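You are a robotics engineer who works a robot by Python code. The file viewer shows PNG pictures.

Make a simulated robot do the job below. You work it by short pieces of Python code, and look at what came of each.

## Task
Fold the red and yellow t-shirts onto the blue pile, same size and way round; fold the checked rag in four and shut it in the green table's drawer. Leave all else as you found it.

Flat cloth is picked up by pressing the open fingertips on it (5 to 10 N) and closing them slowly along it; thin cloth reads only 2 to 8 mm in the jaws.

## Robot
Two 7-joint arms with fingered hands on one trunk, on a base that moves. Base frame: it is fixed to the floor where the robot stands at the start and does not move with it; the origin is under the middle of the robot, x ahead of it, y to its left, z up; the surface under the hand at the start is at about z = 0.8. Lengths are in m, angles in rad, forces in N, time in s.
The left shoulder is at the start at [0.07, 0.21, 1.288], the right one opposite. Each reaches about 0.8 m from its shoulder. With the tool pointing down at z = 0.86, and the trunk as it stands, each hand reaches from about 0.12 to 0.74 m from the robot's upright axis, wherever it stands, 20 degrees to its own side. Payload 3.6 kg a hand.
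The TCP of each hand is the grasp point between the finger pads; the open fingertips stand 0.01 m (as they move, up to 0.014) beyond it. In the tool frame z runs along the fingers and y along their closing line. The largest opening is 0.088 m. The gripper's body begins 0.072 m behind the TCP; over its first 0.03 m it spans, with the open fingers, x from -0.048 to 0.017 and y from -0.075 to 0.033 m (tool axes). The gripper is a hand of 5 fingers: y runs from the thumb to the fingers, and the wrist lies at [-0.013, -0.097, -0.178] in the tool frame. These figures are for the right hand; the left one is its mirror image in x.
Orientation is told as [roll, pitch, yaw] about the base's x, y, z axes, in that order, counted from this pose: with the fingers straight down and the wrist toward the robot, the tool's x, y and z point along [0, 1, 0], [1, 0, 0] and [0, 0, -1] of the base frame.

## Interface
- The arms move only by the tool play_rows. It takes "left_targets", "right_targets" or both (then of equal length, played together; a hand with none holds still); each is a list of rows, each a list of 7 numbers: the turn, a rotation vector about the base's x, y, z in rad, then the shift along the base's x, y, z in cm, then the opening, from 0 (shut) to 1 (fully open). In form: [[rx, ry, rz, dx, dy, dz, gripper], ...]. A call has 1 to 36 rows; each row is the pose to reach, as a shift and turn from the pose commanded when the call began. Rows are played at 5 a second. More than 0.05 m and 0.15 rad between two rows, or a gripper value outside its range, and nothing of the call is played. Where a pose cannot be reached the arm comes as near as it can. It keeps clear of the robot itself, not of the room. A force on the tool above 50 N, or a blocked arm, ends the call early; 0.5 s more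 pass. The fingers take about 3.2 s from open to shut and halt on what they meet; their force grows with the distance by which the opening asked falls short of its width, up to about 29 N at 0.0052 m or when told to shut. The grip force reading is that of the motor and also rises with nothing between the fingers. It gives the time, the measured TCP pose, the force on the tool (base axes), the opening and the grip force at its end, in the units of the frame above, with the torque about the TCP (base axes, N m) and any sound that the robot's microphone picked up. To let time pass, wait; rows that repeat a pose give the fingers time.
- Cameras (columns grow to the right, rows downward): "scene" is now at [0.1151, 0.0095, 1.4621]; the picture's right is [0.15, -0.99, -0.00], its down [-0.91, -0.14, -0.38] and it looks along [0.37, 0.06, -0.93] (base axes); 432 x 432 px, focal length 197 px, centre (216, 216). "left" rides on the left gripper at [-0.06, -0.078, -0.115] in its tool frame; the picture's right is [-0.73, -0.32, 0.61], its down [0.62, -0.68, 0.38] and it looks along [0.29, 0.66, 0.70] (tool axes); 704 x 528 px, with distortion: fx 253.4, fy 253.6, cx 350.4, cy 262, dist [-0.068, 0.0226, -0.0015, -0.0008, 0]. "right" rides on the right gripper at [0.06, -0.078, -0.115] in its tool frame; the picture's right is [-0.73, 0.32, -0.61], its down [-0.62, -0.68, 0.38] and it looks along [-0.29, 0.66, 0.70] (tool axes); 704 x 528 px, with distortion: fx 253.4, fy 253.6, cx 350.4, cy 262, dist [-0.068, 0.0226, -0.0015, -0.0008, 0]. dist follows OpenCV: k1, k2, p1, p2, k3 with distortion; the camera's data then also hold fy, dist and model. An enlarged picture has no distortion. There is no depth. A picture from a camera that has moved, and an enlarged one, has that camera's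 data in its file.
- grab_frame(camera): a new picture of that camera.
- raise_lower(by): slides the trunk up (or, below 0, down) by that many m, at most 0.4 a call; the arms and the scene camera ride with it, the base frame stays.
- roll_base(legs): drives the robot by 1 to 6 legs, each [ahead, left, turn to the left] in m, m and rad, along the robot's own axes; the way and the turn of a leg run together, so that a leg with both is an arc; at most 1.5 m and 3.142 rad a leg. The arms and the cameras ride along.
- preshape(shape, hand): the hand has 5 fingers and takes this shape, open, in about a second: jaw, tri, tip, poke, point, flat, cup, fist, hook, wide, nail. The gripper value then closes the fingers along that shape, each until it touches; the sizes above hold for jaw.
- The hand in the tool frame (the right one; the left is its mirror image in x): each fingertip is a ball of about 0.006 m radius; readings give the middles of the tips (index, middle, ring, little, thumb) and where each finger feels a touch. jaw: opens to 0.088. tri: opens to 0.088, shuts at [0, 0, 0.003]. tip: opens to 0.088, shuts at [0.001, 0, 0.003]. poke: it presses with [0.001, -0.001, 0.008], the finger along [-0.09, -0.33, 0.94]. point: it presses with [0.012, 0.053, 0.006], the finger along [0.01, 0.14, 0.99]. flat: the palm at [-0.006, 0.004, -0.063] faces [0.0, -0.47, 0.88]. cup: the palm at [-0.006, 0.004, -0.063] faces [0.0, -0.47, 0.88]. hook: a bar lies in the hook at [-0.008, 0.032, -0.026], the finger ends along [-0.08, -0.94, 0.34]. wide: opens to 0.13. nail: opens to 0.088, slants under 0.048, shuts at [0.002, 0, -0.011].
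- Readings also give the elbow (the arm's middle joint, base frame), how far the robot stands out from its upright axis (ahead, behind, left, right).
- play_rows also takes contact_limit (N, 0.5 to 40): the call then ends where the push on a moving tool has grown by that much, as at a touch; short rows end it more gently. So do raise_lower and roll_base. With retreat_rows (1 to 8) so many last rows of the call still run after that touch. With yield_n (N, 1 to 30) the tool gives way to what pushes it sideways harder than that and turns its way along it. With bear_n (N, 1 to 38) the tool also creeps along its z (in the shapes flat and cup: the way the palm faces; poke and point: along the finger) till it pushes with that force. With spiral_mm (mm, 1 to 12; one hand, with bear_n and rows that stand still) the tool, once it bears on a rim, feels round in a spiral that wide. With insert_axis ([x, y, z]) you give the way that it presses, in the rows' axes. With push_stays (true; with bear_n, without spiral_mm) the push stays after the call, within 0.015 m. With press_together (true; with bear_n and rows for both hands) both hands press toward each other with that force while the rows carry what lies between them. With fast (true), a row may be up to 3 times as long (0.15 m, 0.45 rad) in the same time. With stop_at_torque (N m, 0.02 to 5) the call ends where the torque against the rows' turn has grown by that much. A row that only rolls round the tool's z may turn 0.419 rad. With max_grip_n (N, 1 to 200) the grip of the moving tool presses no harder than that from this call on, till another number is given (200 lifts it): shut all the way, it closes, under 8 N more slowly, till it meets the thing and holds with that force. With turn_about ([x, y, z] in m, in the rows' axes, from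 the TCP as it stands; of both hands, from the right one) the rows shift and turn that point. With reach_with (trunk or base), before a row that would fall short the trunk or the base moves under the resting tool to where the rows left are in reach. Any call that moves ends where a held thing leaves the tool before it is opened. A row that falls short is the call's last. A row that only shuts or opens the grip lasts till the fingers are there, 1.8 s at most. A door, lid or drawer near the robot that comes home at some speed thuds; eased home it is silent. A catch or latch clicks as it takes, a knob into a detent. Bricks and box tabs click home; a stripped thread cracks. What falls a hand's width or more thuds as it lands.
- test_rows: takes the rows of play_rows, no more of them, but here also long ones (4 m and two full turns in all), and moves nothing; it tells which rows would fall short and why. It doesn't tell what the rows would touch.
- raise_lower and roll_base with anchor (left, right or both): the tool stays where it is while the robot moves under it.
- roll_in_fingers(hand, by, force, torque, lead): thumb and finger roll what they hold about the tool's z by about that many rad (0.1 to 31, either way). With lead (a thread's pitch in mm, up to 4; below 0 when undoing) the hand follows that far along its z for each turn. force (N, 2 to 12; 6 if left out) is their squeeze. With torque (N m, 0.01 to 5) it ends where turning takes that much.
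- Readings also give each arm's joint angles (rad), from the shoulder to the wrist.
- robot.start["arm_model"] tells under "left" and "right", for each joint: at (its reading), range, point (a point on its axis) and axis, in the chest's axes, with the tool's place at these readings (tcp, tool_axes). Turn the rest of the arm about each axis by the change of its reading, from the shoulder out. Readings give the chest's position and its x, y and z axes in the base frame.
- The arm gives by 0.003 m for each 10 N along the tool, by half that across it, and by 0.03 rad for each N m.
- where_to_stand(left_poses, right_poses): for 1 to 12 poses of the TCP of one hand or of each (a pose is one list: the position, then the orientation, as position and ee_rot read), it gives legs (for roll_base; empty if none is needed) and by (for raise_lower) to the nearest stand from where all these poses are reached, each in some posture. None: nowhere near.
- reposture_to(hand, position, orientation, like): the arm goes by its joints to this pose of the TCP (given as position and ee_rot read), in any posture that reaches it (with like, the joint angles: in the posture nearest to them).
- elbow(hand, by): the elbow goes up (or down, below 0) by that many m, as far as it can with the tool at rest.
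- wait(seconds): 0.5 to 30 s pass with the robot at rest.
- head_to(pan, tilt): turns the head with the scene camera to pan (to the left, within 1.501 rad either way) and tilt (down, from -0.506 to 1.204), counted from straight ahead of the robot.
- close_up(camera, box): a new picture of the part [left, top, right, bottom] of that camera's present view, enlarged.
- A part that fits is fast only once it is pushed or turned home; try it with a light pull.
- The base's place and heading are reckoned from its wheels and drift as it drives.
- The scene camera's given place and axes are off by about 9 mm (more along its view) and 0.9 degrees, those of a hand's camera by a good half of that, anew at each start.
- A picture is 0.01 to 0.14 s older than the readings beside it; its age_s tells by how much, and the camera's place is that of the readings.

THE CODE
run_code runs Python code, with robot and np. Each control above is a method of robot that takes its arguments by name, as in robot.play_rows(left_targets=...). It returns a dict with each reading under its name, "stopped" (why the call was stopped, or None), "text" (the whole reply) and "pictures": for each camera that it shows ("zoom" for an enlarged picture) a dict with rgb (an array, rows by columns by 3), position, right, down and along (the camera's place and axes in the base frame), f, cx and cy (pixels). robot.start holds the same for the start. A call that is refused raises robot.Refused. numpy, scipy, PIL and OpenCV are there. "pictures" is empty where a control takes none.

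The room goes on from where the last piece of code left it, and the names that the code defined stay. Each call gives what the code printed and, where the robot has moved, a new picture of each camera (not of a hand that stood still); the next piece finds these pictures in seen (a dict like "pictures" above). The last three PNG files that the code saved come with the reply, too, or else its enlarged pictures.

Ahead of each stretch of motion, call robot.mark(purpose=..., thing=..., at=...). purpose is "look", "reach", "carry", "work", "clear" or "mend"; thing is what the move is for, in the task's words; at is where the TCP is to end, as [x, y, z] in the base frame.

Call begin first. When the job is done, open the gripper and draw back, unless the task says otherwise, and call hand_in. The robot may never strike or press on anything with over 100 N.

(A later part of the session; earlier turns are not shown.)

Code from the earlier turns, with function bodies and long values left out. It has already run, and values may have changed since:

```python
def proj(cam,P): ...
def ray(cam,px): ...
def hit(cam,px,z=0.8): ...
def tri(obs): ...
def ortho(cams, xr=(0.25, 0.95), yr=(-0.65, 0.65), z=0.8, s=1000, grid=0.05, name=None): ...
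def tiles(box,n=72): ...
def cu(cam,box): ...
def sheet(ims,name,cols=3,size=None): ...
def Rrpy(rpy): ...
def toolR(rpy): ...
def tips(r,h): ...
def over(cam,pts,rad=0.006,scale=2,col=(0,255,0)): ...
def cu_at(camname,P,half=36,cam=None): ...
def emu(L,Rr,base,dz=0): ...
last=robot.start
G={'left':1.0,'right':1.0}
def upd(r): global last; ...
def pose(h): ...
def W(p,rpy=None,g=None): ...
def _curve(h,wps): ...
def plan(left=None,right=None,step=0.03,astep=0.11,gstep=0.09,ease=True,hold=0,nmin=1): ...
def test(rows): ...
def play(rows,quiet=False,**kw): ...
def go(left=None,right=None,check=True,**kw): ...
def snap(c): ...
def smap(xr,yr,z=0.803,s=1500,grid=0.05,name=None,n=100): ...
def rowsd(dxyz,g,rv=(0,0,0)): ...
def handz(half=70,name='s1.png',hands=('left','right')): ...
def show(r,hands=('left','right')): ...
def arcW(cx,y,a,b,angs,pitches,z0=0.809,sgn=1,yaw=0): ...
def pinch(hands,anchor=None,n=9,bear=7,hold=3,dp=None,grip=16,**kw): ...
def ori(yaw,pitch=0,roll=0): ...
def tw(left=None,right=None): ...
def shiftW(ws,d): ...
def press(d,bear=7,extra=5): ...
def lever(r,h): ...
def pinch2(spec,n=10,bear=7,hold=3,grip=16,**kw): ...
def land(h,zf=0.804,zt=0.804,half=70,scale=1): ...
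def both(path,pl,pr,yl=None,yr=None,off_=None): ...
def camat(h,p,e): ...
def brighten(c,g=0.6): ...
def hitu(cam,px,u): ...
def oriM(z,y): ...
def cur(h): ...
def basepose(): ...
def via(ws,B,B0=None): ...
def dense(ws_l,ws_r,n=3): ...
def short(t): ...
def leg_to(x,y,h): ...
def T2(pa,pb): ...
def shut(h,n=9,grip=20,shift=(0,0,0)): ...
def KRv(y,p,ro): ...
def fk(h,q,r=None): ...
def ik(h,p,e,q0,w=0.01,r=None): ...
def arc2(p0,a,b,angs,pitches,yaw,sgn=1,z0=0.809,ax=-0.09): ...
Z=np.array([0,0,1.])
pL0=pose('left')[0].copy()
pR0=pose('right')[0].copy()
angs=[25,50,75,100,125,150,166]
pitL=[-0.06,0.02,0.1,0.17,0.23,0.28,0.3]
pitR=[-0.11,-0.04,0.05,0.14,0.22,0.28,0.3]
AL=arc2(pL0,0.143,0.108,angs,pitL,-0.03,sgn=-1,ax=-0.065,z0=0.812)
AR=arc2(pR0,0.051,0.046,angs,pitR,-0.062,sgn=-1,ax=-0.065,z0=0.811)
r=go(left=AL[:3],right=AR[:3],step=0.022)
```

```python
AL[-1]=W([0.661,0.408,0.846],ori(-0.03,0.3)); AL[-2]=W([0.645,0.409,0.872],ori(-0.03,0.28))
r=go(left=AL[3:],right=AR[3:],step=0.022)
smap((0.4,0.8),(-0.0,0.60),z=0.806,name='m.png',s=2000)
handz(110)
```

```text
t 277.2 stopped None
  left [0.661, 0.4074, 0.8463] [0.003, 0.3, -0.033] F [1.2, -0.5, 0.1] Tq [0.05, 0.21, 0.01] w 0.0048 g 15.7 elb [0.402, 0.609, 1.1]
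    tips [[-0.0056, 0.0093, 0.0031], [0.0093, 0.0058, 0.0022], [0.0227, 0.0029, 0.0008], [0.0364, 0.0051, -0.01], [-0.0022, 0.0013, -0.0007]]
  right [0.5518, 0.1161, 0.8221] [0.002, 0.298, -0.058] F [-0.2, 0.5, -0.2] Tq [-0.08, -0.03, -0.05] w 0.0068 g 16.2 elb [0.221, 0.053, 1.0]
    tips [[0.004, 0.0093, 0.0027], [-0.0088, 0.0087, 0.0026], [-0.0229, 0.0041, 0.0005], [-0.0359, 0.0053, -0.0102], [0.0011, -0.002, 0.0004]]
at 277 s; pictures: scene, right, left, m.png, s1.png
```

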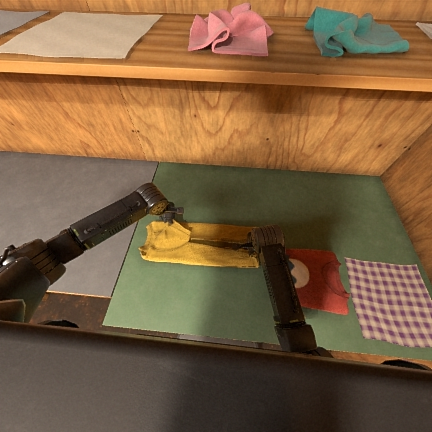

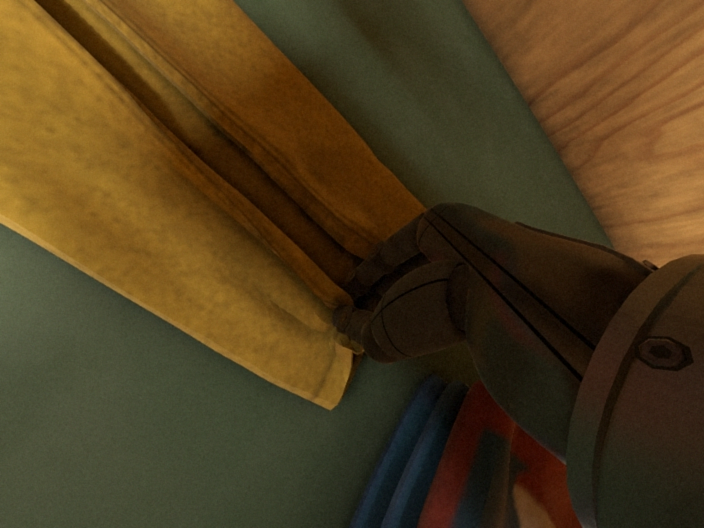

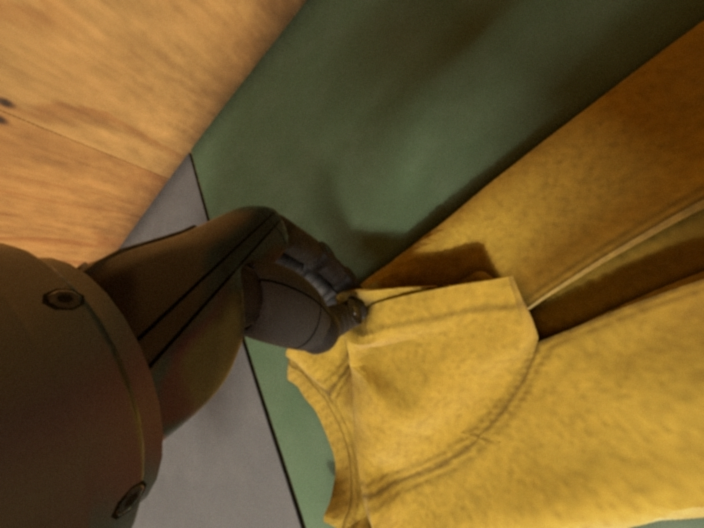

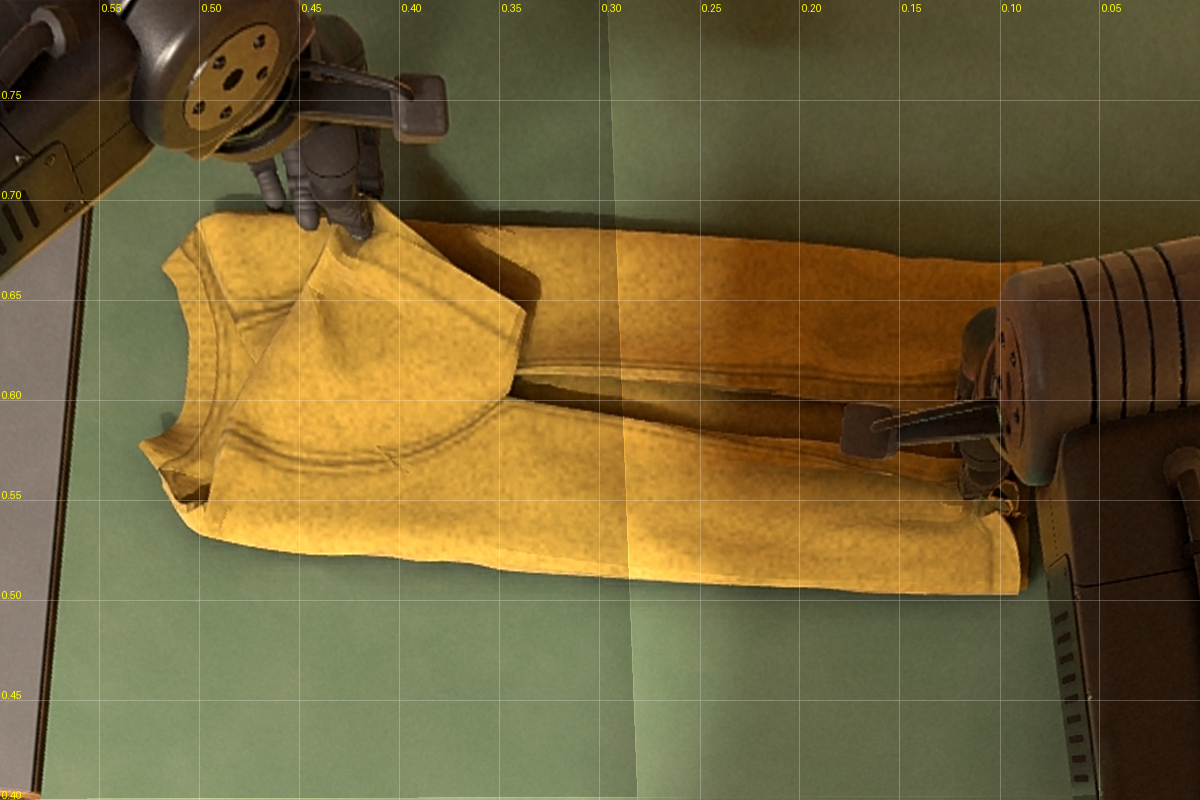

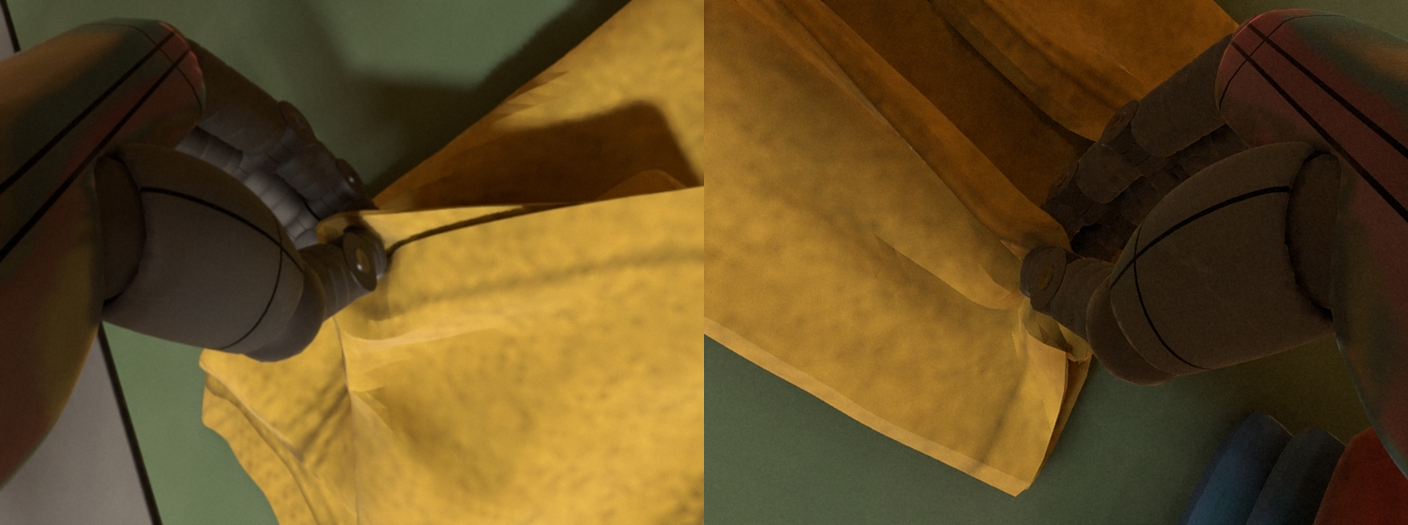

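```python
pl=pose('left')[0]; pr=pose('right')[0]
d=np.array([np.cos(-0.065),np.sin(-0.065),0])
L1=[W(pl+0.004*d-0.004*Z,ori(-0.03,0.3),0.12),W(pl+0.016*d-0.004*Z,ori(-0.03,0.26),0.26),W(pl+0.04*d+0.004*Z,ori(-0.05,0.16),0.36)]
R1=[W(pr+0.005*d+0.001*Z,ori(-0.06,0.3),0.12),W(pr+0.018*d+0.003*Z,ori(-0.06,0.25),0.26),W(pr+0.04*d+0.014*Z,ori(-0.04,0.16),0.36)]
L2=[W([0.71,0.42,0.878],ori(-0.35,0.08),0.38),W([0.695,0.46,0.885],ori(-1.0,-0.02),0.40),W([0.678,0.493,0.865],ori(-1.55,-0.1),0.40),W([0.675,0.498,0.84],ori(-1.62,-0.11),0.40)]
R2=[W([0.59,0.15,0.875],ori(0.2,0.1),0.38),W([0.565,0.33,0.89],ori(0.9,0.06),0.42),W([0.549,0.485,0.868],ori(1.45,0.06),0.44),W([0.548,0.503,0.84],ori(1.52,0.06),0.44)]
def crossarc(pl0,pr0,aL,aR,zend=0.842,b=0.16):
    e=np.array([-np.sin(0.065),-np.cos(0.065),0]); angs=[15,35,60,90,120,145,162,172]
    pL=[-0.09,-0.06,0.0,0.08,0.16,0.22,0.26,0.27]; pR=[-0.04,-0.07,-0.14,-0.24,-0.33,-0.4,-0.44,-0.45]
    out=[]
    for p0,a,pp,yaw in((pl0,aL,pL,-1.62),(pr0,aR,pR,1.52)):
        ws=[]
        for t,p in zip(angs,pp):
            q=np.array([p0[0],p0[1],0.812])+e*a*(1-np.cos(np.radians(t))); q[2]+=b*np.sin(np.radians(t))+(zend-0.812-b*np.sin(np.radians(172)))*t/172
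            ws.append(W(q,ori(yaw,p)))
        out.append(ws)
    return out
CL,CR=crossarc([0.675,0.483],[0.548,0.503],0.19,0.195)
CL=[W([0.675,0.483,0.812],ori(-1.62,-0.1))]+CL; CR=[W([0.548,0.503,0.812],ori(1.52,-0.03))]+CR
print('here',tw(L1+L2,R1+R2))
print('here',tw([L2[1],L2[3]]+CL,[R2[1],R2[3]]+CR))
b=basepose()
for B in [(b[0],b[1],b[2],1.25),(b[0],b[1],b[2],1.218),(0.18,0.24,-0.065,1.25),(0.18,0.24,-0.065,1.218)]:
    print(B,tw(via([L2[1],L2[3]]+CL,B),via([R2[1],R2[3]]+CR,B)))
```

```text
here right hand would fall short: row 6, 7 (row 6: the arm would meet the robot's body; short by 0.018 m and 0.07 rad; the last pose is in reach with the trunk moved by -0.3 m; with reach_with the robot looks for a place from which the rows are in reach)
here right hand would fall short: row 2, 3, 4 (row 2: the arm would meet the robot's body; short by 0.047 m and 0.157 rad; another posture of the arm reaches the last pose; with reach_with the robot looks for a place from which the rows are in reach)
(np.float64(0.1515), np.float64(0.244), np.float64(-0.095), 1.25) right hand would fall short: row 1, 2, 3 (row 1: the arm would meet the robot's body; short by 0.198 m and 0.785 rad; another posture of the arm reaches the last pose; with reach_with the robot looks for a place from which the rows are in reach)
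(np.float64(0.1515), np.float64(0.244), np.float64(-0.095), 1.218) right hand would fall short: row 1, 2, 3 (row 1: the arm would meet the robot's body; short by 0.236 m and 0.873 rad; another posture of the arm reaches the last pose; with reach_with the robot looks for a place from which the rows are in reach)
(0.18, 0.24, -0.065, 1.25) right hand would fall short: row 1, 2 (row 1: the arm would meet the robot's body; short by 0.194 m and 0.768 rad; another posture of the arm reaches the last pose; with reach_with the robot looks for a place from which the rows are in reach)
(0.18, 0.24, -0.065, 1.218) right hand would fall short: row 1, 2, 3 (row 1: the arm would meet the robot's body; short by 0.232 m and 0.855 rad; another posture of the arm reaches the last pose; with reach_with the robot looks for a place from which the rows are in reach)
at 277 s; pictures: scene
```

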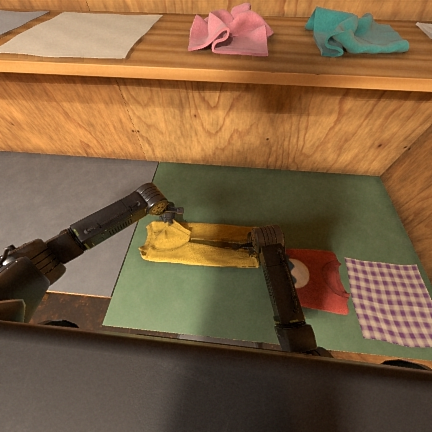

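```python
for B in [(b[0],b[1],0.05,b[3]),(b[0],b[1],0.15,b[3]),(0.14,0.29,0.0,b[3]),(0.14,0.29,0.08,b[3]),(b[0],b[1],0.12,1.26),(0.14,0.29,0.05,1.26),(0.13,0.31,-0.02,1.26)]:
    print(np.round(B,3),short(tw(via(L2[1:]+CL,B),via(R2[1:]+CR,B))))
```

```text
[0.152 0.244 0.05  1.307] left hand would fall short: row 12 (row 12: the arm would meet the robot's body; short by 0.022 m and 0.0 rad
[0.152 0.244 0.15  1.307] left hand would fall short: row 4, 11, 12 (row 4: joint 6 at its end (1 is at the shoulder); short by 0.031 m and 0.017 rad
[0.14  0.29  0.    1.307] left hand would fall short: row 11, 12 (row 11: the arm would meet the robot's body; short by 0.029 m and 0.017 rad
[0.14  0.29  0.08  1.307] left hand would fall short: row 10, 11, 12 (row 10: the arm would meet the robot's body; short by 0.011 m and 0.0 rad
[0.152 0.244 0.12  1.26 ] left hand would fall short: row 12 (row 12: the arm would meet the robot's body; short by 0.023 m and 0.0 rad | right hand would fall short: row 1, 2 (row 1: the arm would meet the robot's body; short by 0.125 m and 0.576 rad
[0.14 0.29 0.05 1.26] left hand would fall short: row 11, 12 (row 11: the arm would meet the robot's body; short by 0.026 m and 0.017 rad | right hand would fall short: row 1, 2 (row 1: the arm would meet the robot's body; short by 0.119 m and 0.628 rad
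[ 0.13  0.31 -0.02  1.26] left hand would fall short: row 11, 12 (row 11: the arm would meet the robot's body; short by 0.029 m and 0.017 rad | right hand would fall short: row 1, 2 (row 1: the arm would meet the robot's body; short by 0.125 m and 0.698 rad
at 277 s; pictures: scene
```

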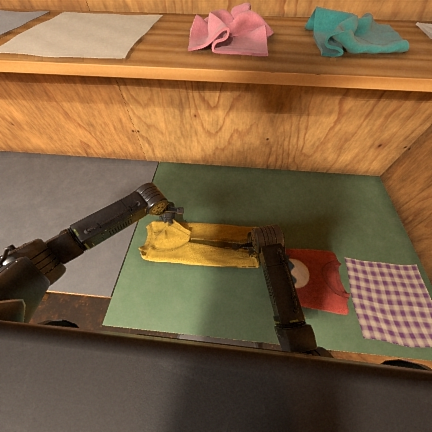

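```python
for B in [(b[0],b[1],-0.04,b[3]),(b[0],b[1],-0.01,b[3]),(b[0],b[1],0.02,b[3]),(0.12,b[1],0.0,b[3]),(0.11,b[1],-0.04,b[3]),(0.18,b[1],0.0,b[3]),(0.12,0.23,0.04,b[3]),(0.15,0.21,0.07,b[3]),(0.15,0.20,0.12,b[3]),(0.15,0.28,-0.095,b[3])]:
    print(np.round(B,3),short(tw(via(L2[1:]+CL,B),via(R2[1:]+CR,B))))
```

```text
[ 0.152  0.244 -0.04   1.307] right hand would fall short: row 3, 4, 5 (row 3: the arm would meet the robot's body; short by 0.032 m and 0.07 rad
[ 0.152  0.244 -0.01   1.307] right hand would fall short: row 3, 4 (row 3: the arm would meet the robot's body; short by 0.023 m and 0.052 rad
[0.152 0.244 0.02  1.307] left hand would fall short: row 12 (row 12: the arm would meet the robot's body; short by 0.009 m and 0.0 rad | right hand would fall short: row 3, 4 (row 3: the arm would meet the robot's body; short by 0.011 m and 0.017 rad
[0.12  0.244 0.    1.307] left hand would fall short: row 3, 4, 11, 12 (row 3: joint 6 at its end (1 is at the shoulder); short by 0.005 m and 0.017 rad | right hand would fall short: row 3, 4, 5 (row 3: the arm would meet the robot's body; short by 0.032 m and 0.07 rad
[ 0.11   0.244 -0.04   1.307] left hand would fall short: row 3, 4, 11, 12 (row 3: joint 6 at its end (1 is at the shoulder); short by 0.009 m and 0.017 rad | right hand would fall short: row 2, 3, 4, 5 (row 2: the arm would meet the robot's body; short by 0.015 m and 0.052 rad
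[0.18  0.244 0.    1.307] right hand would fall short: row 3, 4 (row 3: the arm would meet the robot's body; short by 0.011 m and 0.017 rad
[0.12  0.23  0.04  1.307] left hand would fall short: row 3, 4, 11, 12 (row 3: joint 6 at its end (1 is at the shoulder); short by 0.02 m and 0.052 rad | right hand would fall short: row 3, 4, 5 (row 3: the arm would meet the robot's body; short by 0.033 m and 0.07 rad
[0.15  0.21  0.07  1.307] left hand would fall short: row 4 (row 4: joint 6 at its end (1 is at the shoulder); short by 0.031 m and 0.017 rad | right hand would fall short: row 3, 4, 5 (row 3: the arm would meet the robot's body; short by 0.029 m and 0.07 rad
[0.15  0.2   0.12  1.307] left hand would fall short: row 3, 4, 12 (row 3: joint 6 at its end (1 is at the shoulder); short by 0.015 m and 0.035 rad | right hand would fall short: row 3, 4 (row 3: the arm would meet the robot's body; short by 0.022 m and 0.052 rad
[ 0.15   0.28  -0.095  1.307] right hand would fall short: row 3, 4 (row 3: the arm would meet the robot's body; short by 0.014 m and 0.035 rad
at 277 s; pictures: scene
```

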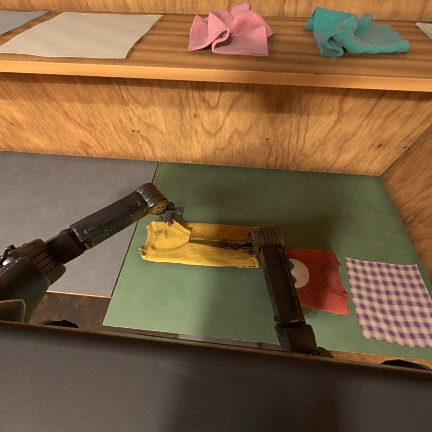

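```python
for B in [(0.18,0.26,0.0,b[3]),(0.18,0.27,-0.02,b[3]),(0.18,0.25,0.04,b[3]),(0.18,0.285,-0.065,b[3]),(0.185,0.27,0.0,b[3]),(0.17,0.27,-0.01,1.28),(0.17,0.29,-0.065,1.28),(0.1515,0.30,-0.095,1.28)]:
    print(np.round(B,3),short(tw(via(L2[1:]+CL,B),via(R2[1:]+CR,B))))
```

```text
[0.18  0.26  0.    1.307] every row is in reach
[ 0.18   0.27  -0.02   1.307] every row is in reach
[0.18  0.25  0.04  1.307] every row is in reach
[ 0.18   0.285 -0.065  1.307] every row is in reach
[0.185 0.27  0.    1.307] every row is in reach
[ 0.17  0.27 -0.01  1.28] every row is in reach
[ 0.17   0.29  -0.065  1.28 ] every row is in reach
[ 0.152  0.3   -0.095  1.28 ] left hand would fall short: row 12 (row 12: the arm would meet the robot's body; short by 0.003 m and 0.0 rad
at 277 s; pictures: scene
```

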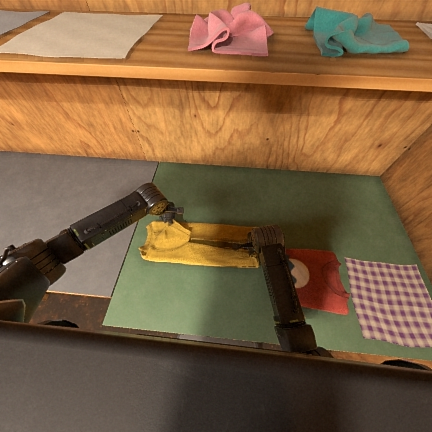

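```python
robot.mark(purpose='clear',thing='yellow t-shirt',at=L2[0][0].round(3).tolist())
r=go(left=L1+[W([0.708,0.403,0.88],ori(-0.3,0.08),0.38)],right=R1+[W([0.598,0.14,0.875],ori(0.15,0.1),0.38)],step=0.018,gstep=0.055)
robot.mark(purpose='reach',thing='yellow t-shirt',at=[0.675,0.498,0.84])
print(leg_to(0.18,0.26,0.0))
r=robot.roll_base(legs=[leg_to(0.18,0.26,0.0)]); upd(r); print(r['stopped'],basepose(),pose('left'),pose('right'))
smap((0.4,0.8),(-0.0,0.60),z=0.806,name='m.png',s=2000)
```

```text
t 280.0 stopped None
  left [0.7076, 0.4022, 0.88] [0.002, 0.084, -0.298] F [1.5, -0.2, -0.7] Tq [0.0, 0.17, -0.03] w 0.0333 g 0.0 elb [0.409, 0.621, 1.117]
    tips [[-0.0051, 0.0215, 0.003], [0.0093, 0.0238, 0.0029], [0.0226, 0.0231, 0.0004], [0.0357, 0.0238, -0.0099], [-0.0003, -0.0231, 0.0012]]
  right [0.5977, 0.1396, 0.875] [-0.005, 0.105, 0.148] F [0.7, 0.5, -1.0] Tq [-0.04, 0.0, -0.05] w 0.0326 g 0.1 elb [0.271, -0.028, 1.012]
    tips [[0.0048, 0.0223, 0.0021], [-0.0089, 0.022, 0.0027], [-0.0232, 0.0228, 0.0011], [-0.0362, 0.0241, -0.0098], [0.0002, -0.0231, 0.0017]]
[0.0277, 0.0173, 0.095]
None [0.1784 0.2557 0.005  1.3068] (array([0.7179, 0.4712, 0.8803]), array([ 0.002,  0.084, -0.204])) (array([0.6335, 0.1987, 0.8749]), array([-0.002,  0.103,  0.243]))
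at 282 s; pictures: scene, right, left, m.png
```

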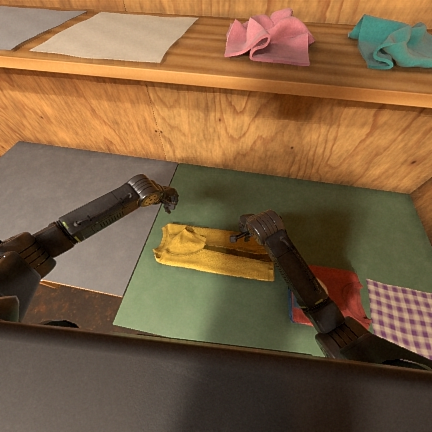

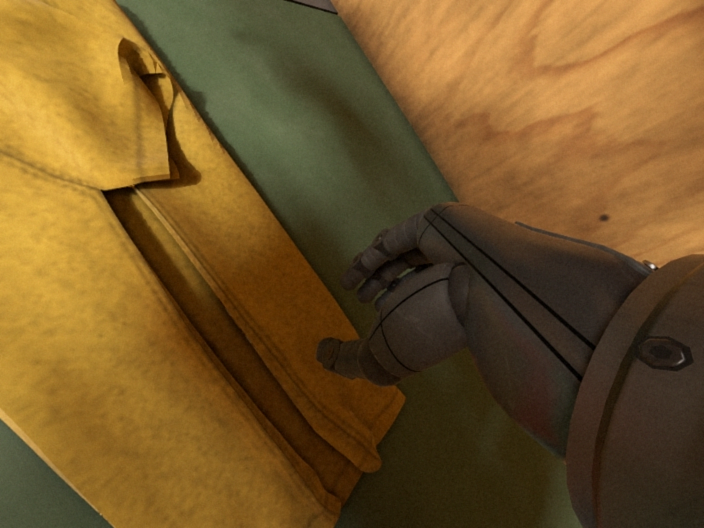

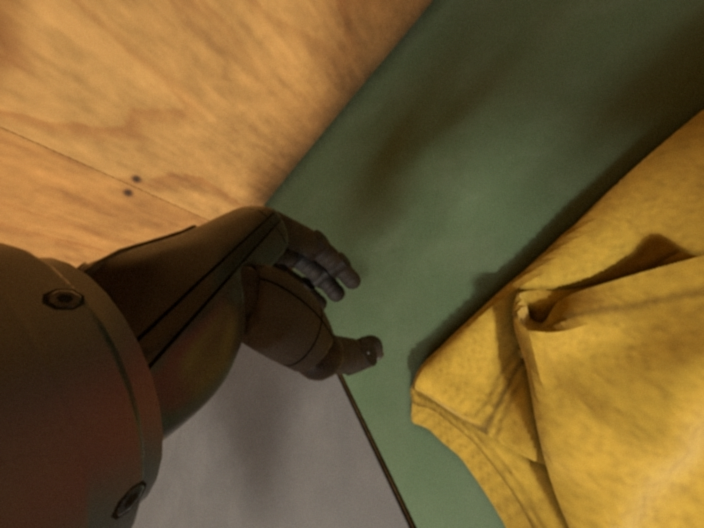

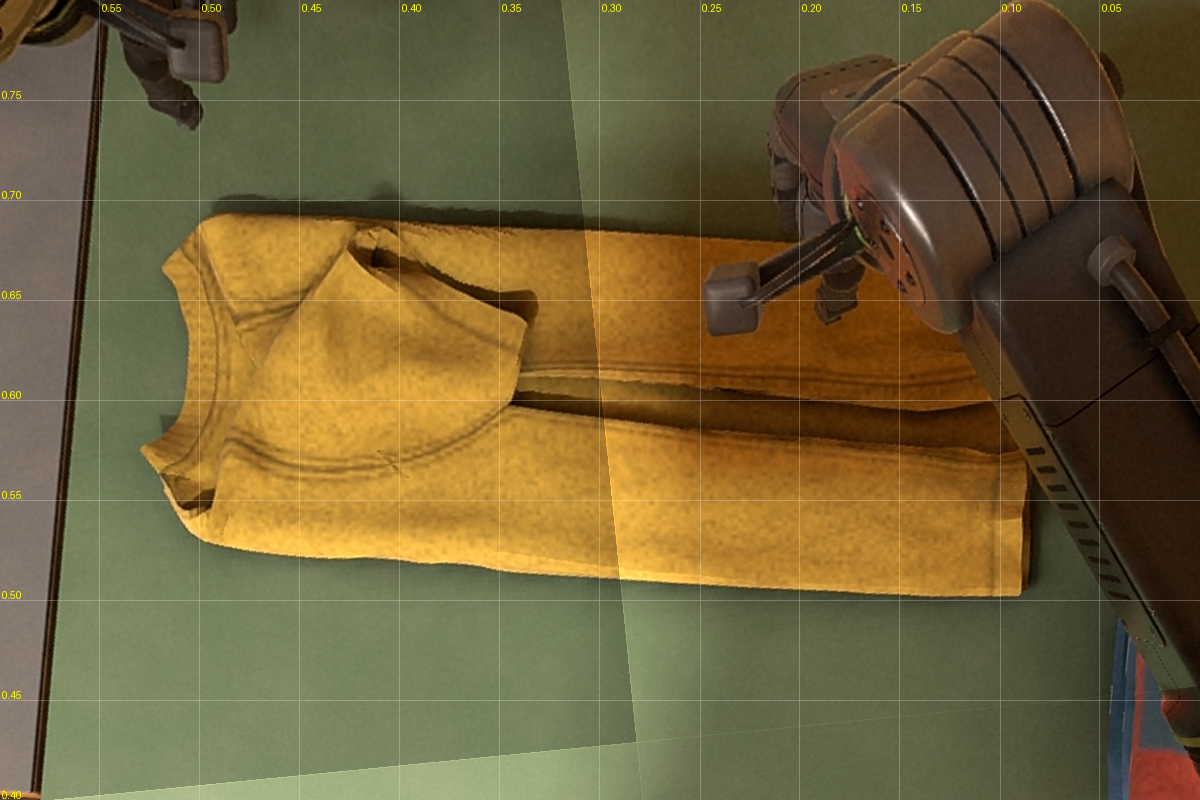

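```python
L2=[W([0.70,0.482,0.883],ori(-0.9,0.0),0.39),W([0.678,0.495,0.868],ori(-1.52,-0.1),0.40),W([0.674,0.497,0.84],ori(-1.62,-0.11),0.40)]
R2=[W([0.585,0.34,0.89],ori(0.9,0.07),0.42),W([0.549,0.485,0.872],ori(1.45,0.06),0.44),W([0.546,0.503,0.843],ori(1.52,0.06),0.44)]
print(tw(L2+CL,R2+CR))
r=go(left=L2,right=R2,step=0.03)
sheet([land('left',0.811,0.801,half=80),land('right',0.801,0.815,half=80)],'s1.png',cols=2)
print(tips(last,'left').round(3),tips(last,'right').round(3))
```

```text
every row is in reach
t 285.3 stopped None
  left [0.6749, 0.4973, 0.8395] [-0.002, -0.115, -1.616] F [0.5, -0.5, 0.1] Tq [0.06, 0.09, -0.05] w 0.035 g 0.1 elb [0.4241, 0.646, 1.124]
    tips [[-0.0057, 0.0231, 0.003], [0.0093, 0.0238, 0.0029], [0.0229, 0.0234, -0.0001], [0.0363, 0.0254, -0.0097], [0.0002, -0.0237, 0.0023]]
  right [0.5467, 0.5038, 0.8427] [-0.002, 0.059, 1.518] F [0.3, 0.1, -0.5] Tq [0.01, 0.02, 0.01] w 0.0384 g 0.1 elb [0.456, 0.149, 1.101]
    tips [[0.0053, 0.0249, 0.0025], [-0.0085, 0.0247, 0.0035], [-0.0235, 0.0251, 0.0006], [-0.036, 0.0273, -0.01], [-0.0004, -0.0263, 0.002]]
[[0.668 0.474 0.839]
 [0.683 0.473 0.839]
 [0.697 0.473 0.842]
 [0.71  0.472 0.852]
 [0.676 0.521 0.834]] [[0.543 0.529 0.839]
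 [0.556 0.528 0.838]
 [0.571 0.528 0.841]
 [0.584 0.53  0.851]
 [0.546 0.477 0.842]]
at 285 s; pictures: scene, right, left, s1.png
```

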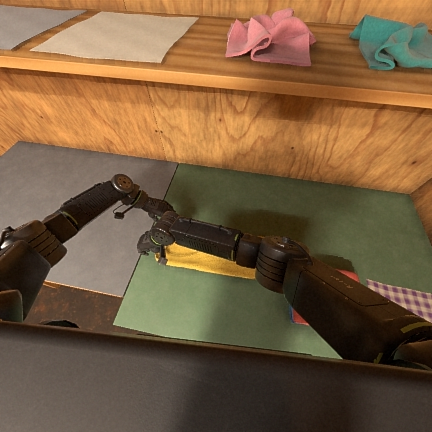

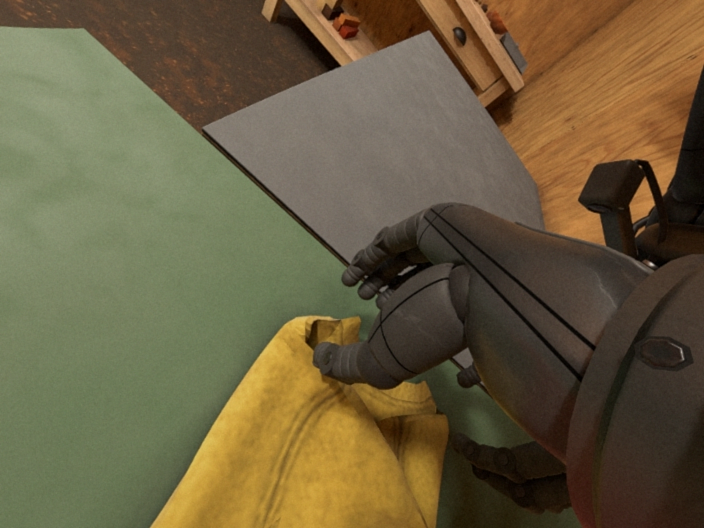

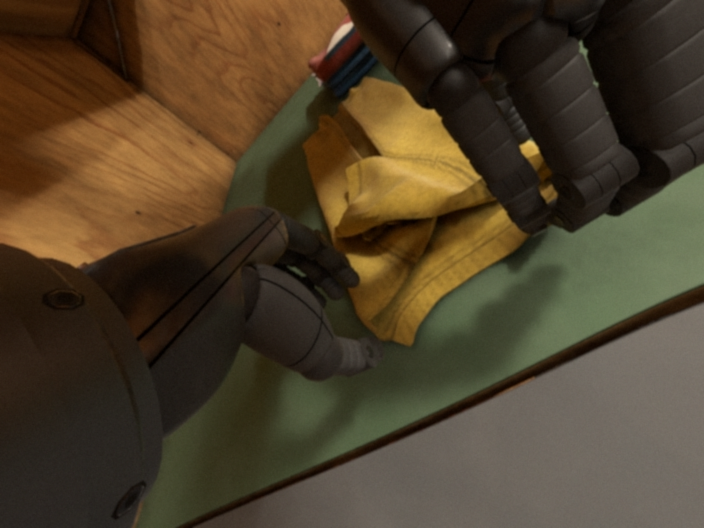

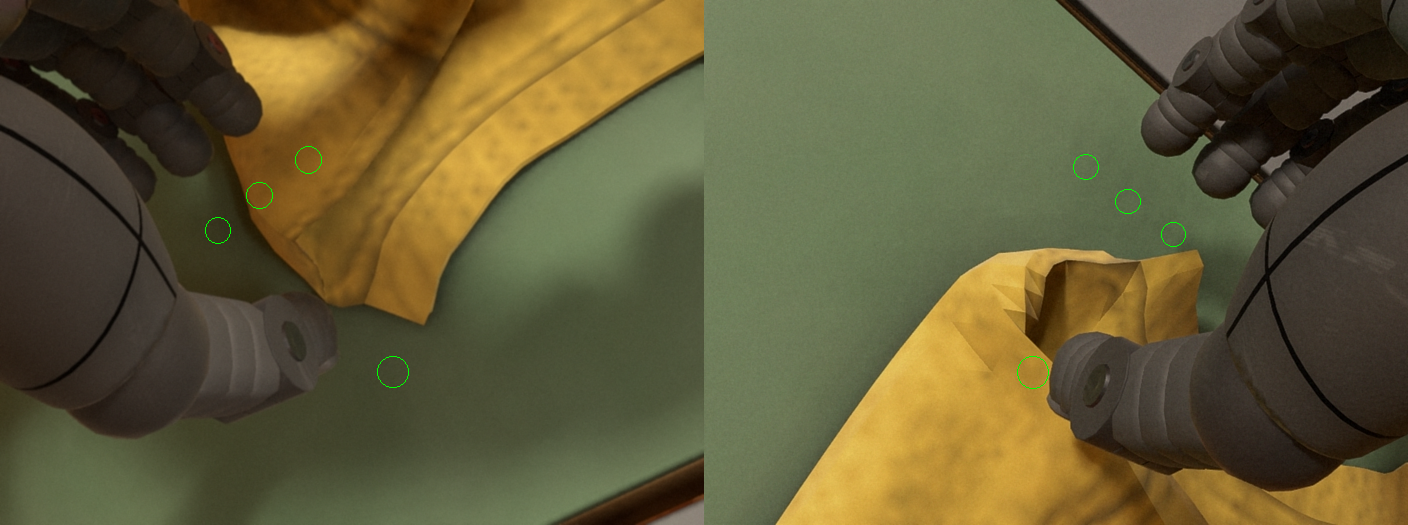

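```python
robot.mark(purpose='reach',thing='yellow t-shirt',at=[0.669,0.485,0.812])
r=press({'left':[-0.006,0.0,-0.024],'right':[0.0,-0.001,-0.026]})
print(lever(r,'left'),lever(r,'right'))
print(tips(last,'left').round(4),tips(last,'right').round(4))
handz(70)
```

```text
t 287.0 stopped stopped in row 7 (right hand): the arm was blocked (upper arm on the robot's body); the commanded pose is now the measured one
  left [0.6704, 0.4975, 0.8129] [0.002, -0.107, -1.614] F [2.2, 2.0, 12.31] Tq [0.02, 0.0, -0.01] w 0.0343 g 0.1 elb [0.426, 0.633, 1.114]
    tips [[-0.0057, 0.0231, 0.003], [0.0093, 0.0238, 0.0029], [0.0229, 0.0234, -0.0001], [0.0363, 0.0254, -0.0097], [0.0001, -0.0223, 0.0028]]
  right [0.5473, 0.503, 0.8113] [0.0, 0.063, 1.518] F [1.76, 1.62, 9.65] Tq [-0.21, 0.06, 0.0] w 0.0381 g 0.1 elb [0.443, 0.164, 1.097]
    tips [[0.0053, 0.0249, 0.0025], [-0.0085, 0.0247, 0.0035], [-0.0235, 0.0251, 0.0006], [-0.036, 0.0273, -0.01], [0.0001, -0.0257, 0.0028]]
  | left_touch: [-, -, -, -, [-0.0033, -0.0252, 0.0109]]
  | right_touch: [[0.0077, 0.0259, 0.0097], -, -, -, -]
  | the right upper arm leant on something, up to 43 N
  | hardest press of base, trunk or arm so far: 37 N
  | stops so far: 1
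  | stopped in row 7 (right hand): the arm was blocked (upper arm on the robot's body); the commanded pose is now the measured one
(0.019961596262351555, 0.0016215756508815235) (0.21287369364775538, 0.02205945011893838)
[[0.6637 0.4745 0.8124]
 [0.6787 0.4731 0.8126]
 [0.6923 0.4733 0.8155]
 [0.7056 0.4717 0.8253]
 [0.6715 0.5193 0.8077]] [[0.5433 0.5279 0.8072]
 [0.5571 0.5269 0.8063]
 [0.5721 0.5267 0.8091]
 [0.5847 0.5289 0.8196]
 [0.5458 0.4772 0.8101]]
at 287 s; hardest press of base, trunk or arm so far: 37 N; pictures: scene, right, left, s1.png
```

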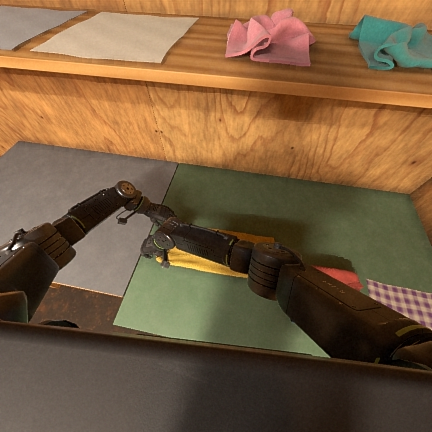

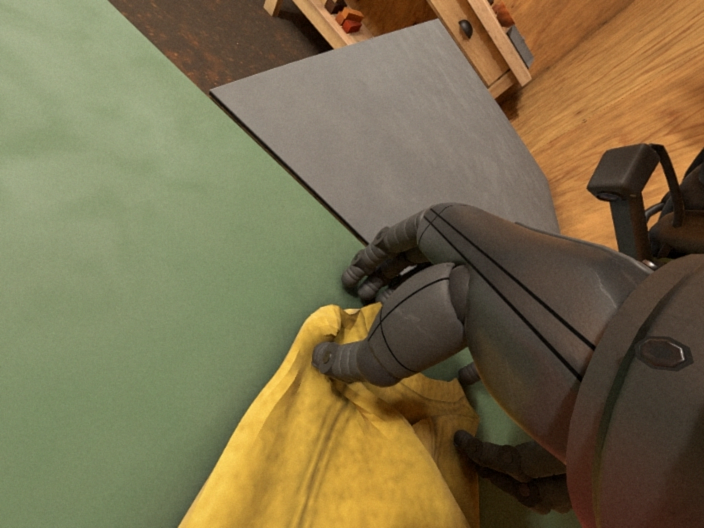

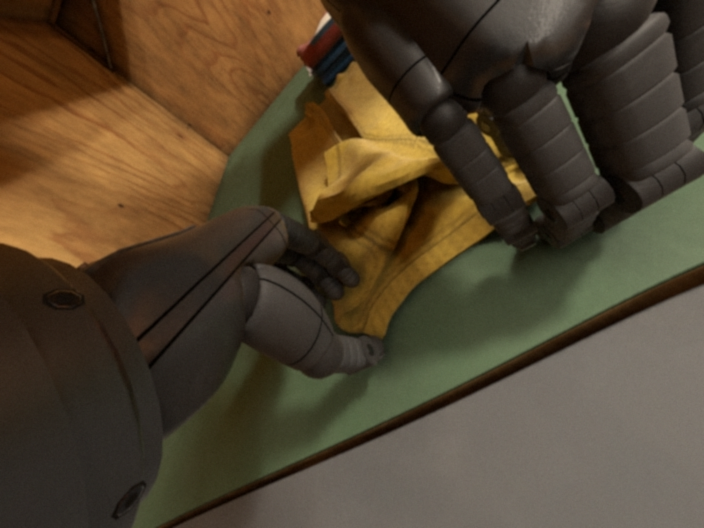

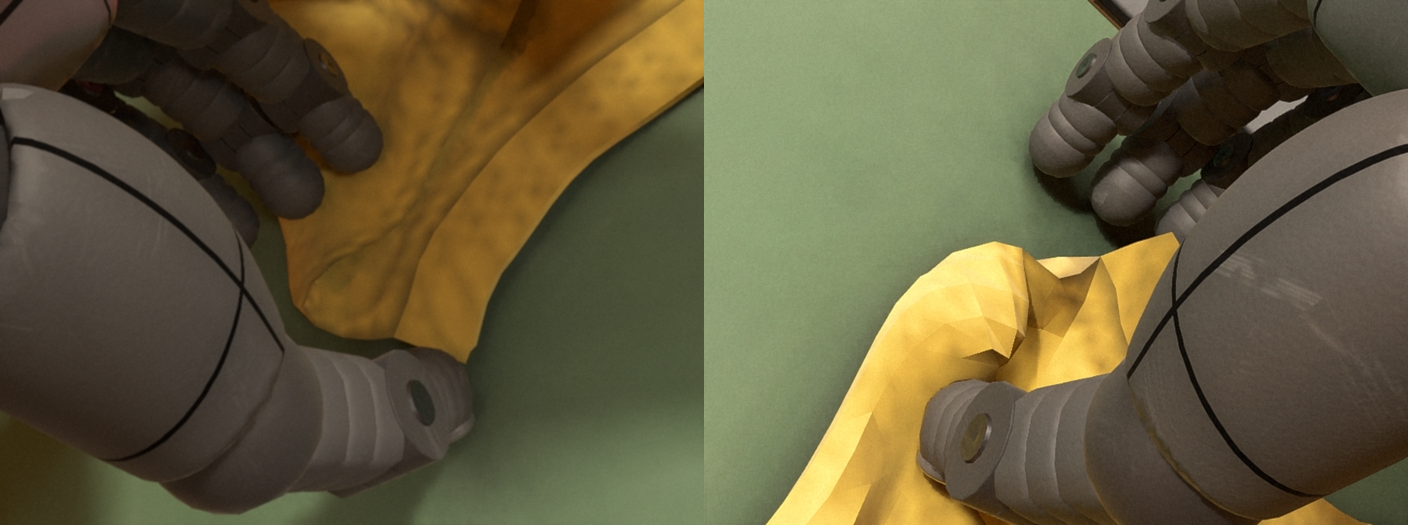

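```python
robot.mark(purpose='mend',thing='yellow t-shirt',at=[0.547,0.501,0.826])
r=play({'left_targets':[rowsd([0,0,0.007],G['left']),rowsd([0,0,0.014],G['left'])],'right_targets':[rowsd([0,-0.001,0.007],G['right']),rowsd([0,-0.002,0.014],G['right'])]})
print(r['text'][-700:])
b=basepose()
for cz in (b[3],1.27,1.24,1.21):
    B=(b[0],b[1],b[2],cz)
    res=[]
    for dy in (0.0,0.02,0.04,0.06):
        t=tw(via([W([0.669,0.497,0.826],ori(-1.62,-0.11))]*2,B),via([W([0.547,0.503,0.826],ori(1.52,0.06)),W([0.547,0.503+dy,0.808],ori(1.52,-0.03))],B))
        res.append((dy,'ok' if t.startswith('every') else short(t)[-70:]))
    print(round(cz,3),res)
    print('   arc',short(tw(via(CL,B),via(CR,B))))
```

```text
t 288.2 stopped None
  left [0.6705, 0.4972, 0.8253] [0.002, -0.11, -1.614] F [0.2, -0.2, 0.7] Tq [0.05, 0.02, -0.03] w 0.035 g 0.0 elb [0.422, 0.641, 1.118]
    tips [[-0.0057, 0.0231, 0.003], [0.0093, 0.0238, 0.0029], [0.0229, 0.0234, -0.0001], [0.0363, 0.0254, -0.0097], [-0.0002, -0.024, 0.0037]]
  right [0.5484, 0.5005, 0.8236] [0.0, 0.061, 1.518] F [0.4, 0.8, -0.8] Tq [-0.03, 0.08, -0.02] w 0.0391 g 0.1 elb [0.449, 0.154, 1.097]
    tips [[0.0047, 0.0254, 0.0038], [-0.0085, 0.0247, 0.0035], [-0.0235, 0.0251, 0.0006], [-0.036, 0.0273, -0.01], [0.0, -0.0261, 0.0025]]
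  | the right upper arm leant on something, up to 24 N
  | hardest press of base, trunk or arm so far: 37 N
  | stops so far: 1
 0.0251, 0.0006], [-0.036, 0.0273, -0.01], [0.0, -0.0261, 0.0025]]
right_joint angles: [0.749, -0.253, -1.494, 0.935, 0.955, -0.775, -0.367]
right_elbow: [0.449, 0.154, 1.097]
left joints allow a turn about the tool's z of: [0.524, -0.873]
right joints allow a turn about the tool's z of: [0.349, 0.0]
the right upper arm leant on something, up to 24 N
trunk travel left (down, up): [-0.844, 0.096]
robot x, y, heading: [0.1784, 0.2557, 0.005]
stands out: [0.55, 0.27, 0.46, 0.27]
chest position: [0.1837, 0.2615, 1.3073]
chest axes: [[1.0, -0.0008, -0.0028], [0.0008, 1.0, -0.0018], [0.0028, 0.0018, 1.0]]
head pan, tilt: [0.099, 1.0]
hardest press of base, trunk or arm so far: 37 N
stops so far: 1
1.307 [(0.0, 'ok'), (0.02, "2: the arm would meet the robot's body; short by 0.026 m and 0.087 rad"), (0.04, "2: the arm would meet the robot's body; short by 0.044 m and 0.087 rad"), (0.06, "2: the arm would meet the robot's body; short by 0.063 m and 0.105 rad")]
   arc every row is in reach
1.27 [(0.0, 'ok'), (0.02, 'ok'), (0.04, "2: the arm would meet the robot's body; short by 0.021 m and 0.035 rad"), (0.06, " 2: the arm would meet the robot's body; short by 0.042 m and 0.07 rad")]
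   arc every row is in reach
1.24 [(0.0, 'ok'), (0.02, 'ok'), (0.04, 'ok'), (0.06, "2: the arm would meet the robot's body; short by 0.026 m and 0.035 rad")]
   arc every row is in reach
1.21 [(0.0, 'ok'), (0.02, 'ok'), (0.04, 'ok'), (0.06, "2: the arm would meet the robot's body; short by 0.014 m and 0.017 rad")]
   arc every row is in reach
at 288 s; hardest press of base, trunk or arm so far: 37 N; pictures: scene, right, left
```

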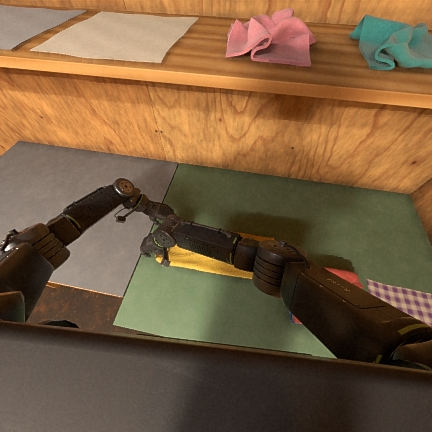

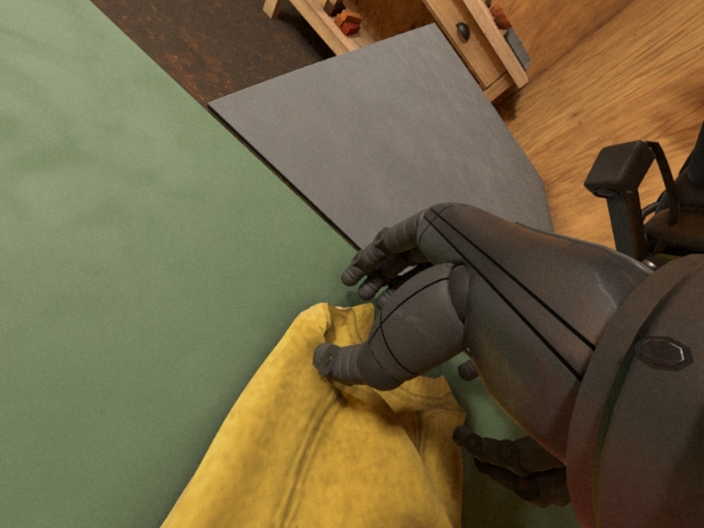

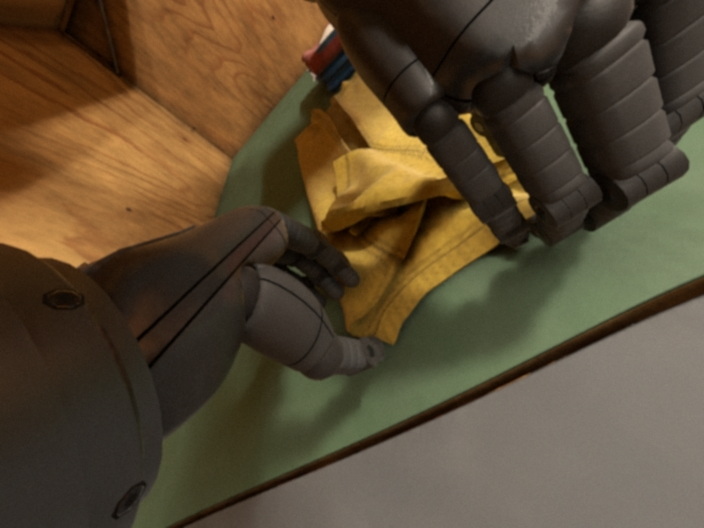

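```python
r=robot.raise_lower(by=-0.085,anchor='both'); upd(r); show(r,('left','right'))
print([l for l in r['text'].split('\n') if 'lean' in l or 'hardest' in l], basepose())
sheet([land('left',0.808,0.801,half=80),land('right',0.801,0.808,half=80)],'s1.png',cols=2)
for dy in (0.0,0.02,0.04):
    print(dy,short(tw([W([0.669,0.497,0.808],ori(-1.62,-0.11))],[W([0.547,0.503+dy,0.808],ori(1.52,-0.03))])))
```

```text
t 290.1 stopped None
  left [0.6706, 0.4974, 0.8259] [0.002, -0.11, -1.614] F [1.1, -0.3, 0.5] Tq [0.04, 0.13, -0.1] w 0.035 g 0.0 elb [0.411, 0.681, 1.068]
    tips [[-0.0057, 0.0231, 0.003], [0.0093, 0.0238, 0.0029], [0.0229, 0.0234, -0.0001], [0.0363, 0.0254, -0.0097], [-0.0002, -0.024, 0.0037]]
  right [0.5476, 0.5009, 0.8246] [-0.002, 0.059, 1.519] F [0.4, 0.4, -0.2] Tq [-0.04, 0.03, 0.01] w 0.0391 g 0.1 elb [0.477, 0.131, 1.033]
    tips [[0.0047, 0.0254, 0.0038], [-0.0085, 0.0247, 0.0035], [-0.0235, 0.0251, 0.0006], [-0.036, 0.0273, -0.01], [0.0, -0.0261, 0.0025]]
  | hardest press of base, trunk or arm so far: 37 N
  | stops so far: 1
['hardest press of base, trunk or arm so far: 37 N'] [0.1784 0.2557 0.005  1.224 ]
0.0 every row is in reach
0.02 every row is in reach
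0.04 every row is in reach
at 290 s; hardest press of base, trunk or arm so far: 37 N; pictures: scene, s1.png
```

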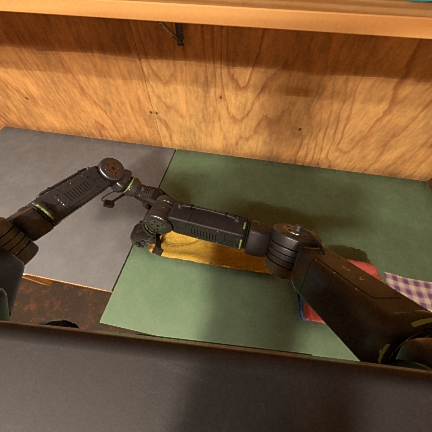

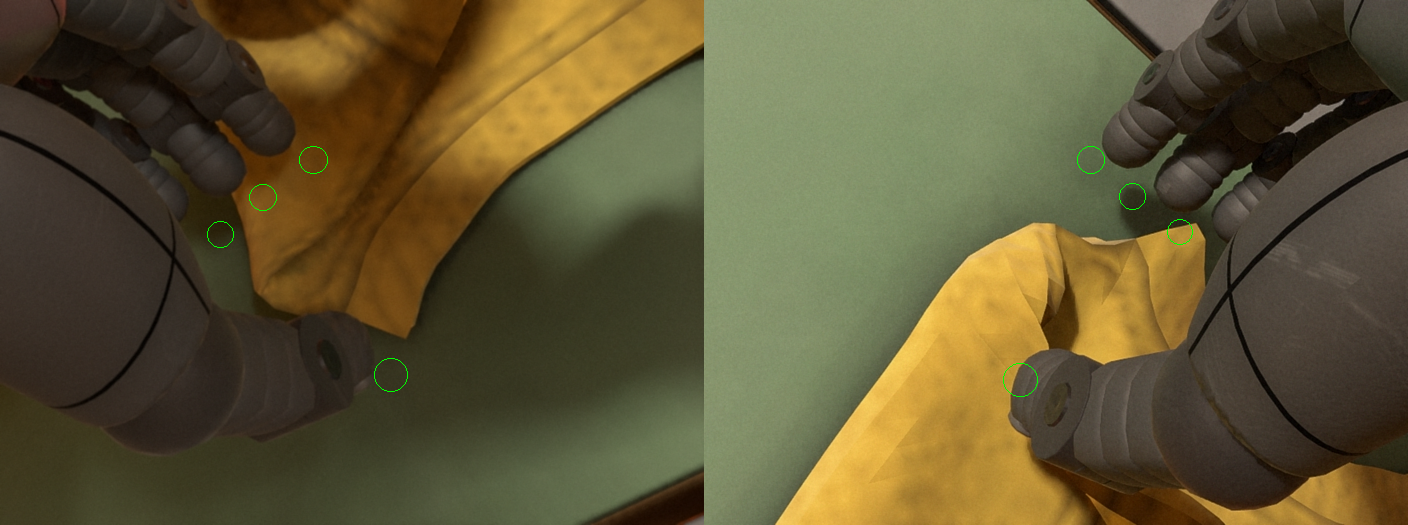

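```python
robot.mark(purpose='reach',thing='yellow t-shirt',at=[0.669,0.485,0.812])
r=press({'left':[-0.001,0.0,-0.011],'right':[-0.001,0.001,-0.011]},extra=3)
print(lever(r,'left'),lever(r,'right'))
if r['stopped'] is None and 'leant' not in r['text']:
    r=pinch2({'left':(0.9,-0.015,-0.05),'right':(0.0,-0.005,-0.07)},n=11)
handz(70)
```

```text
t 292.2 stopped None
  left [0.6694, 0.4971, 0.8126] [0.002, -0.105, -1.614] F [0.66, 1.33, 10.22] Tq [0.2, 0.08, -0.06] w 0.0354 g 0.0 elb [0.412, 0.676, 1.062]
    tips [[-0.0057, 0.0231, 0.003], [0.0092, 0.0239, 0.0024], [0.0229, 0.0234, -0.0001], [0.0363, 0.0254, -0.0097], [0.0003, -0.0244, 0.0022]]
  right [0.5464, 0.5014, 0.8114] [0.0, 0.058, 1.518] F [1.46, 0.05, 10.03] Tq [0.01, 0.08, 0.03] w 0.0384 g 0.1 elb [0.472, 0.134, 1.029]
    tips [[0.0044, 0.0248, 0.0043], [-0.0085, 0.0247, 0.0035], [-0.0235, 0.0251, 0.0006], [-0.036, 0.0273, -0.01], [-0.0006, -0.0259, 0.0034]]
  | left_touch: [-, -, -, -, [-0.0024, -0.0262, 0.0106]]
  | right_touch: [[0.0074, 0.0272, 0.0101], -, -, -, -]
  | hardest press of base, trunk or arm so far: 37 N
  | stops so far: 1
(0.19625698696680086, 0.0192032276875539) (-0.0057643217892594505, -0.0005747080547616601)
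t 296.4 stopped None
  left [0.668, 0.4815, 0.8125] [0.003, -0.162, -1.614] F [-0.31, -0.88, 6.34] Tq [-0.11, 0.05, -0.02] w 0.0 g 16.2 elb [0.411, 0.671, 1.056]
    tips [[-0.006, 0.0029, 0.0039], [0.01, 0.0011, 0.0032], [0.0228, -0.0005, 0.0005], [0.0366, -0.0001, -0.0097], [0.0014, 0.0035, 0.0022]]
  right [0.546, 0.502, 0.8097] [-0.002, -0.017, 1.519] F [1.21, 1.06, 6.9] Tq [-0.03, 0.05, 0.03] w 0.0088 g 15.6 elb [0.469, 0.122, 1.02]
    tips [[0.0053, 0.0113, 0.003], [-0.0082, 0.0098, 0.0036], [-0.0238, 0.0054, 0.0003], [-0.0361, 0.007, -0.0095], [0.0007, -0.0018, -0.001]]
  | hardest press of base, trunk or arm so far: 37 N
  | stops so far: 1
at 296 s; hardest press of base, trunk or arm so far: 37 N; pictures: scene, right, left, s1.png
```

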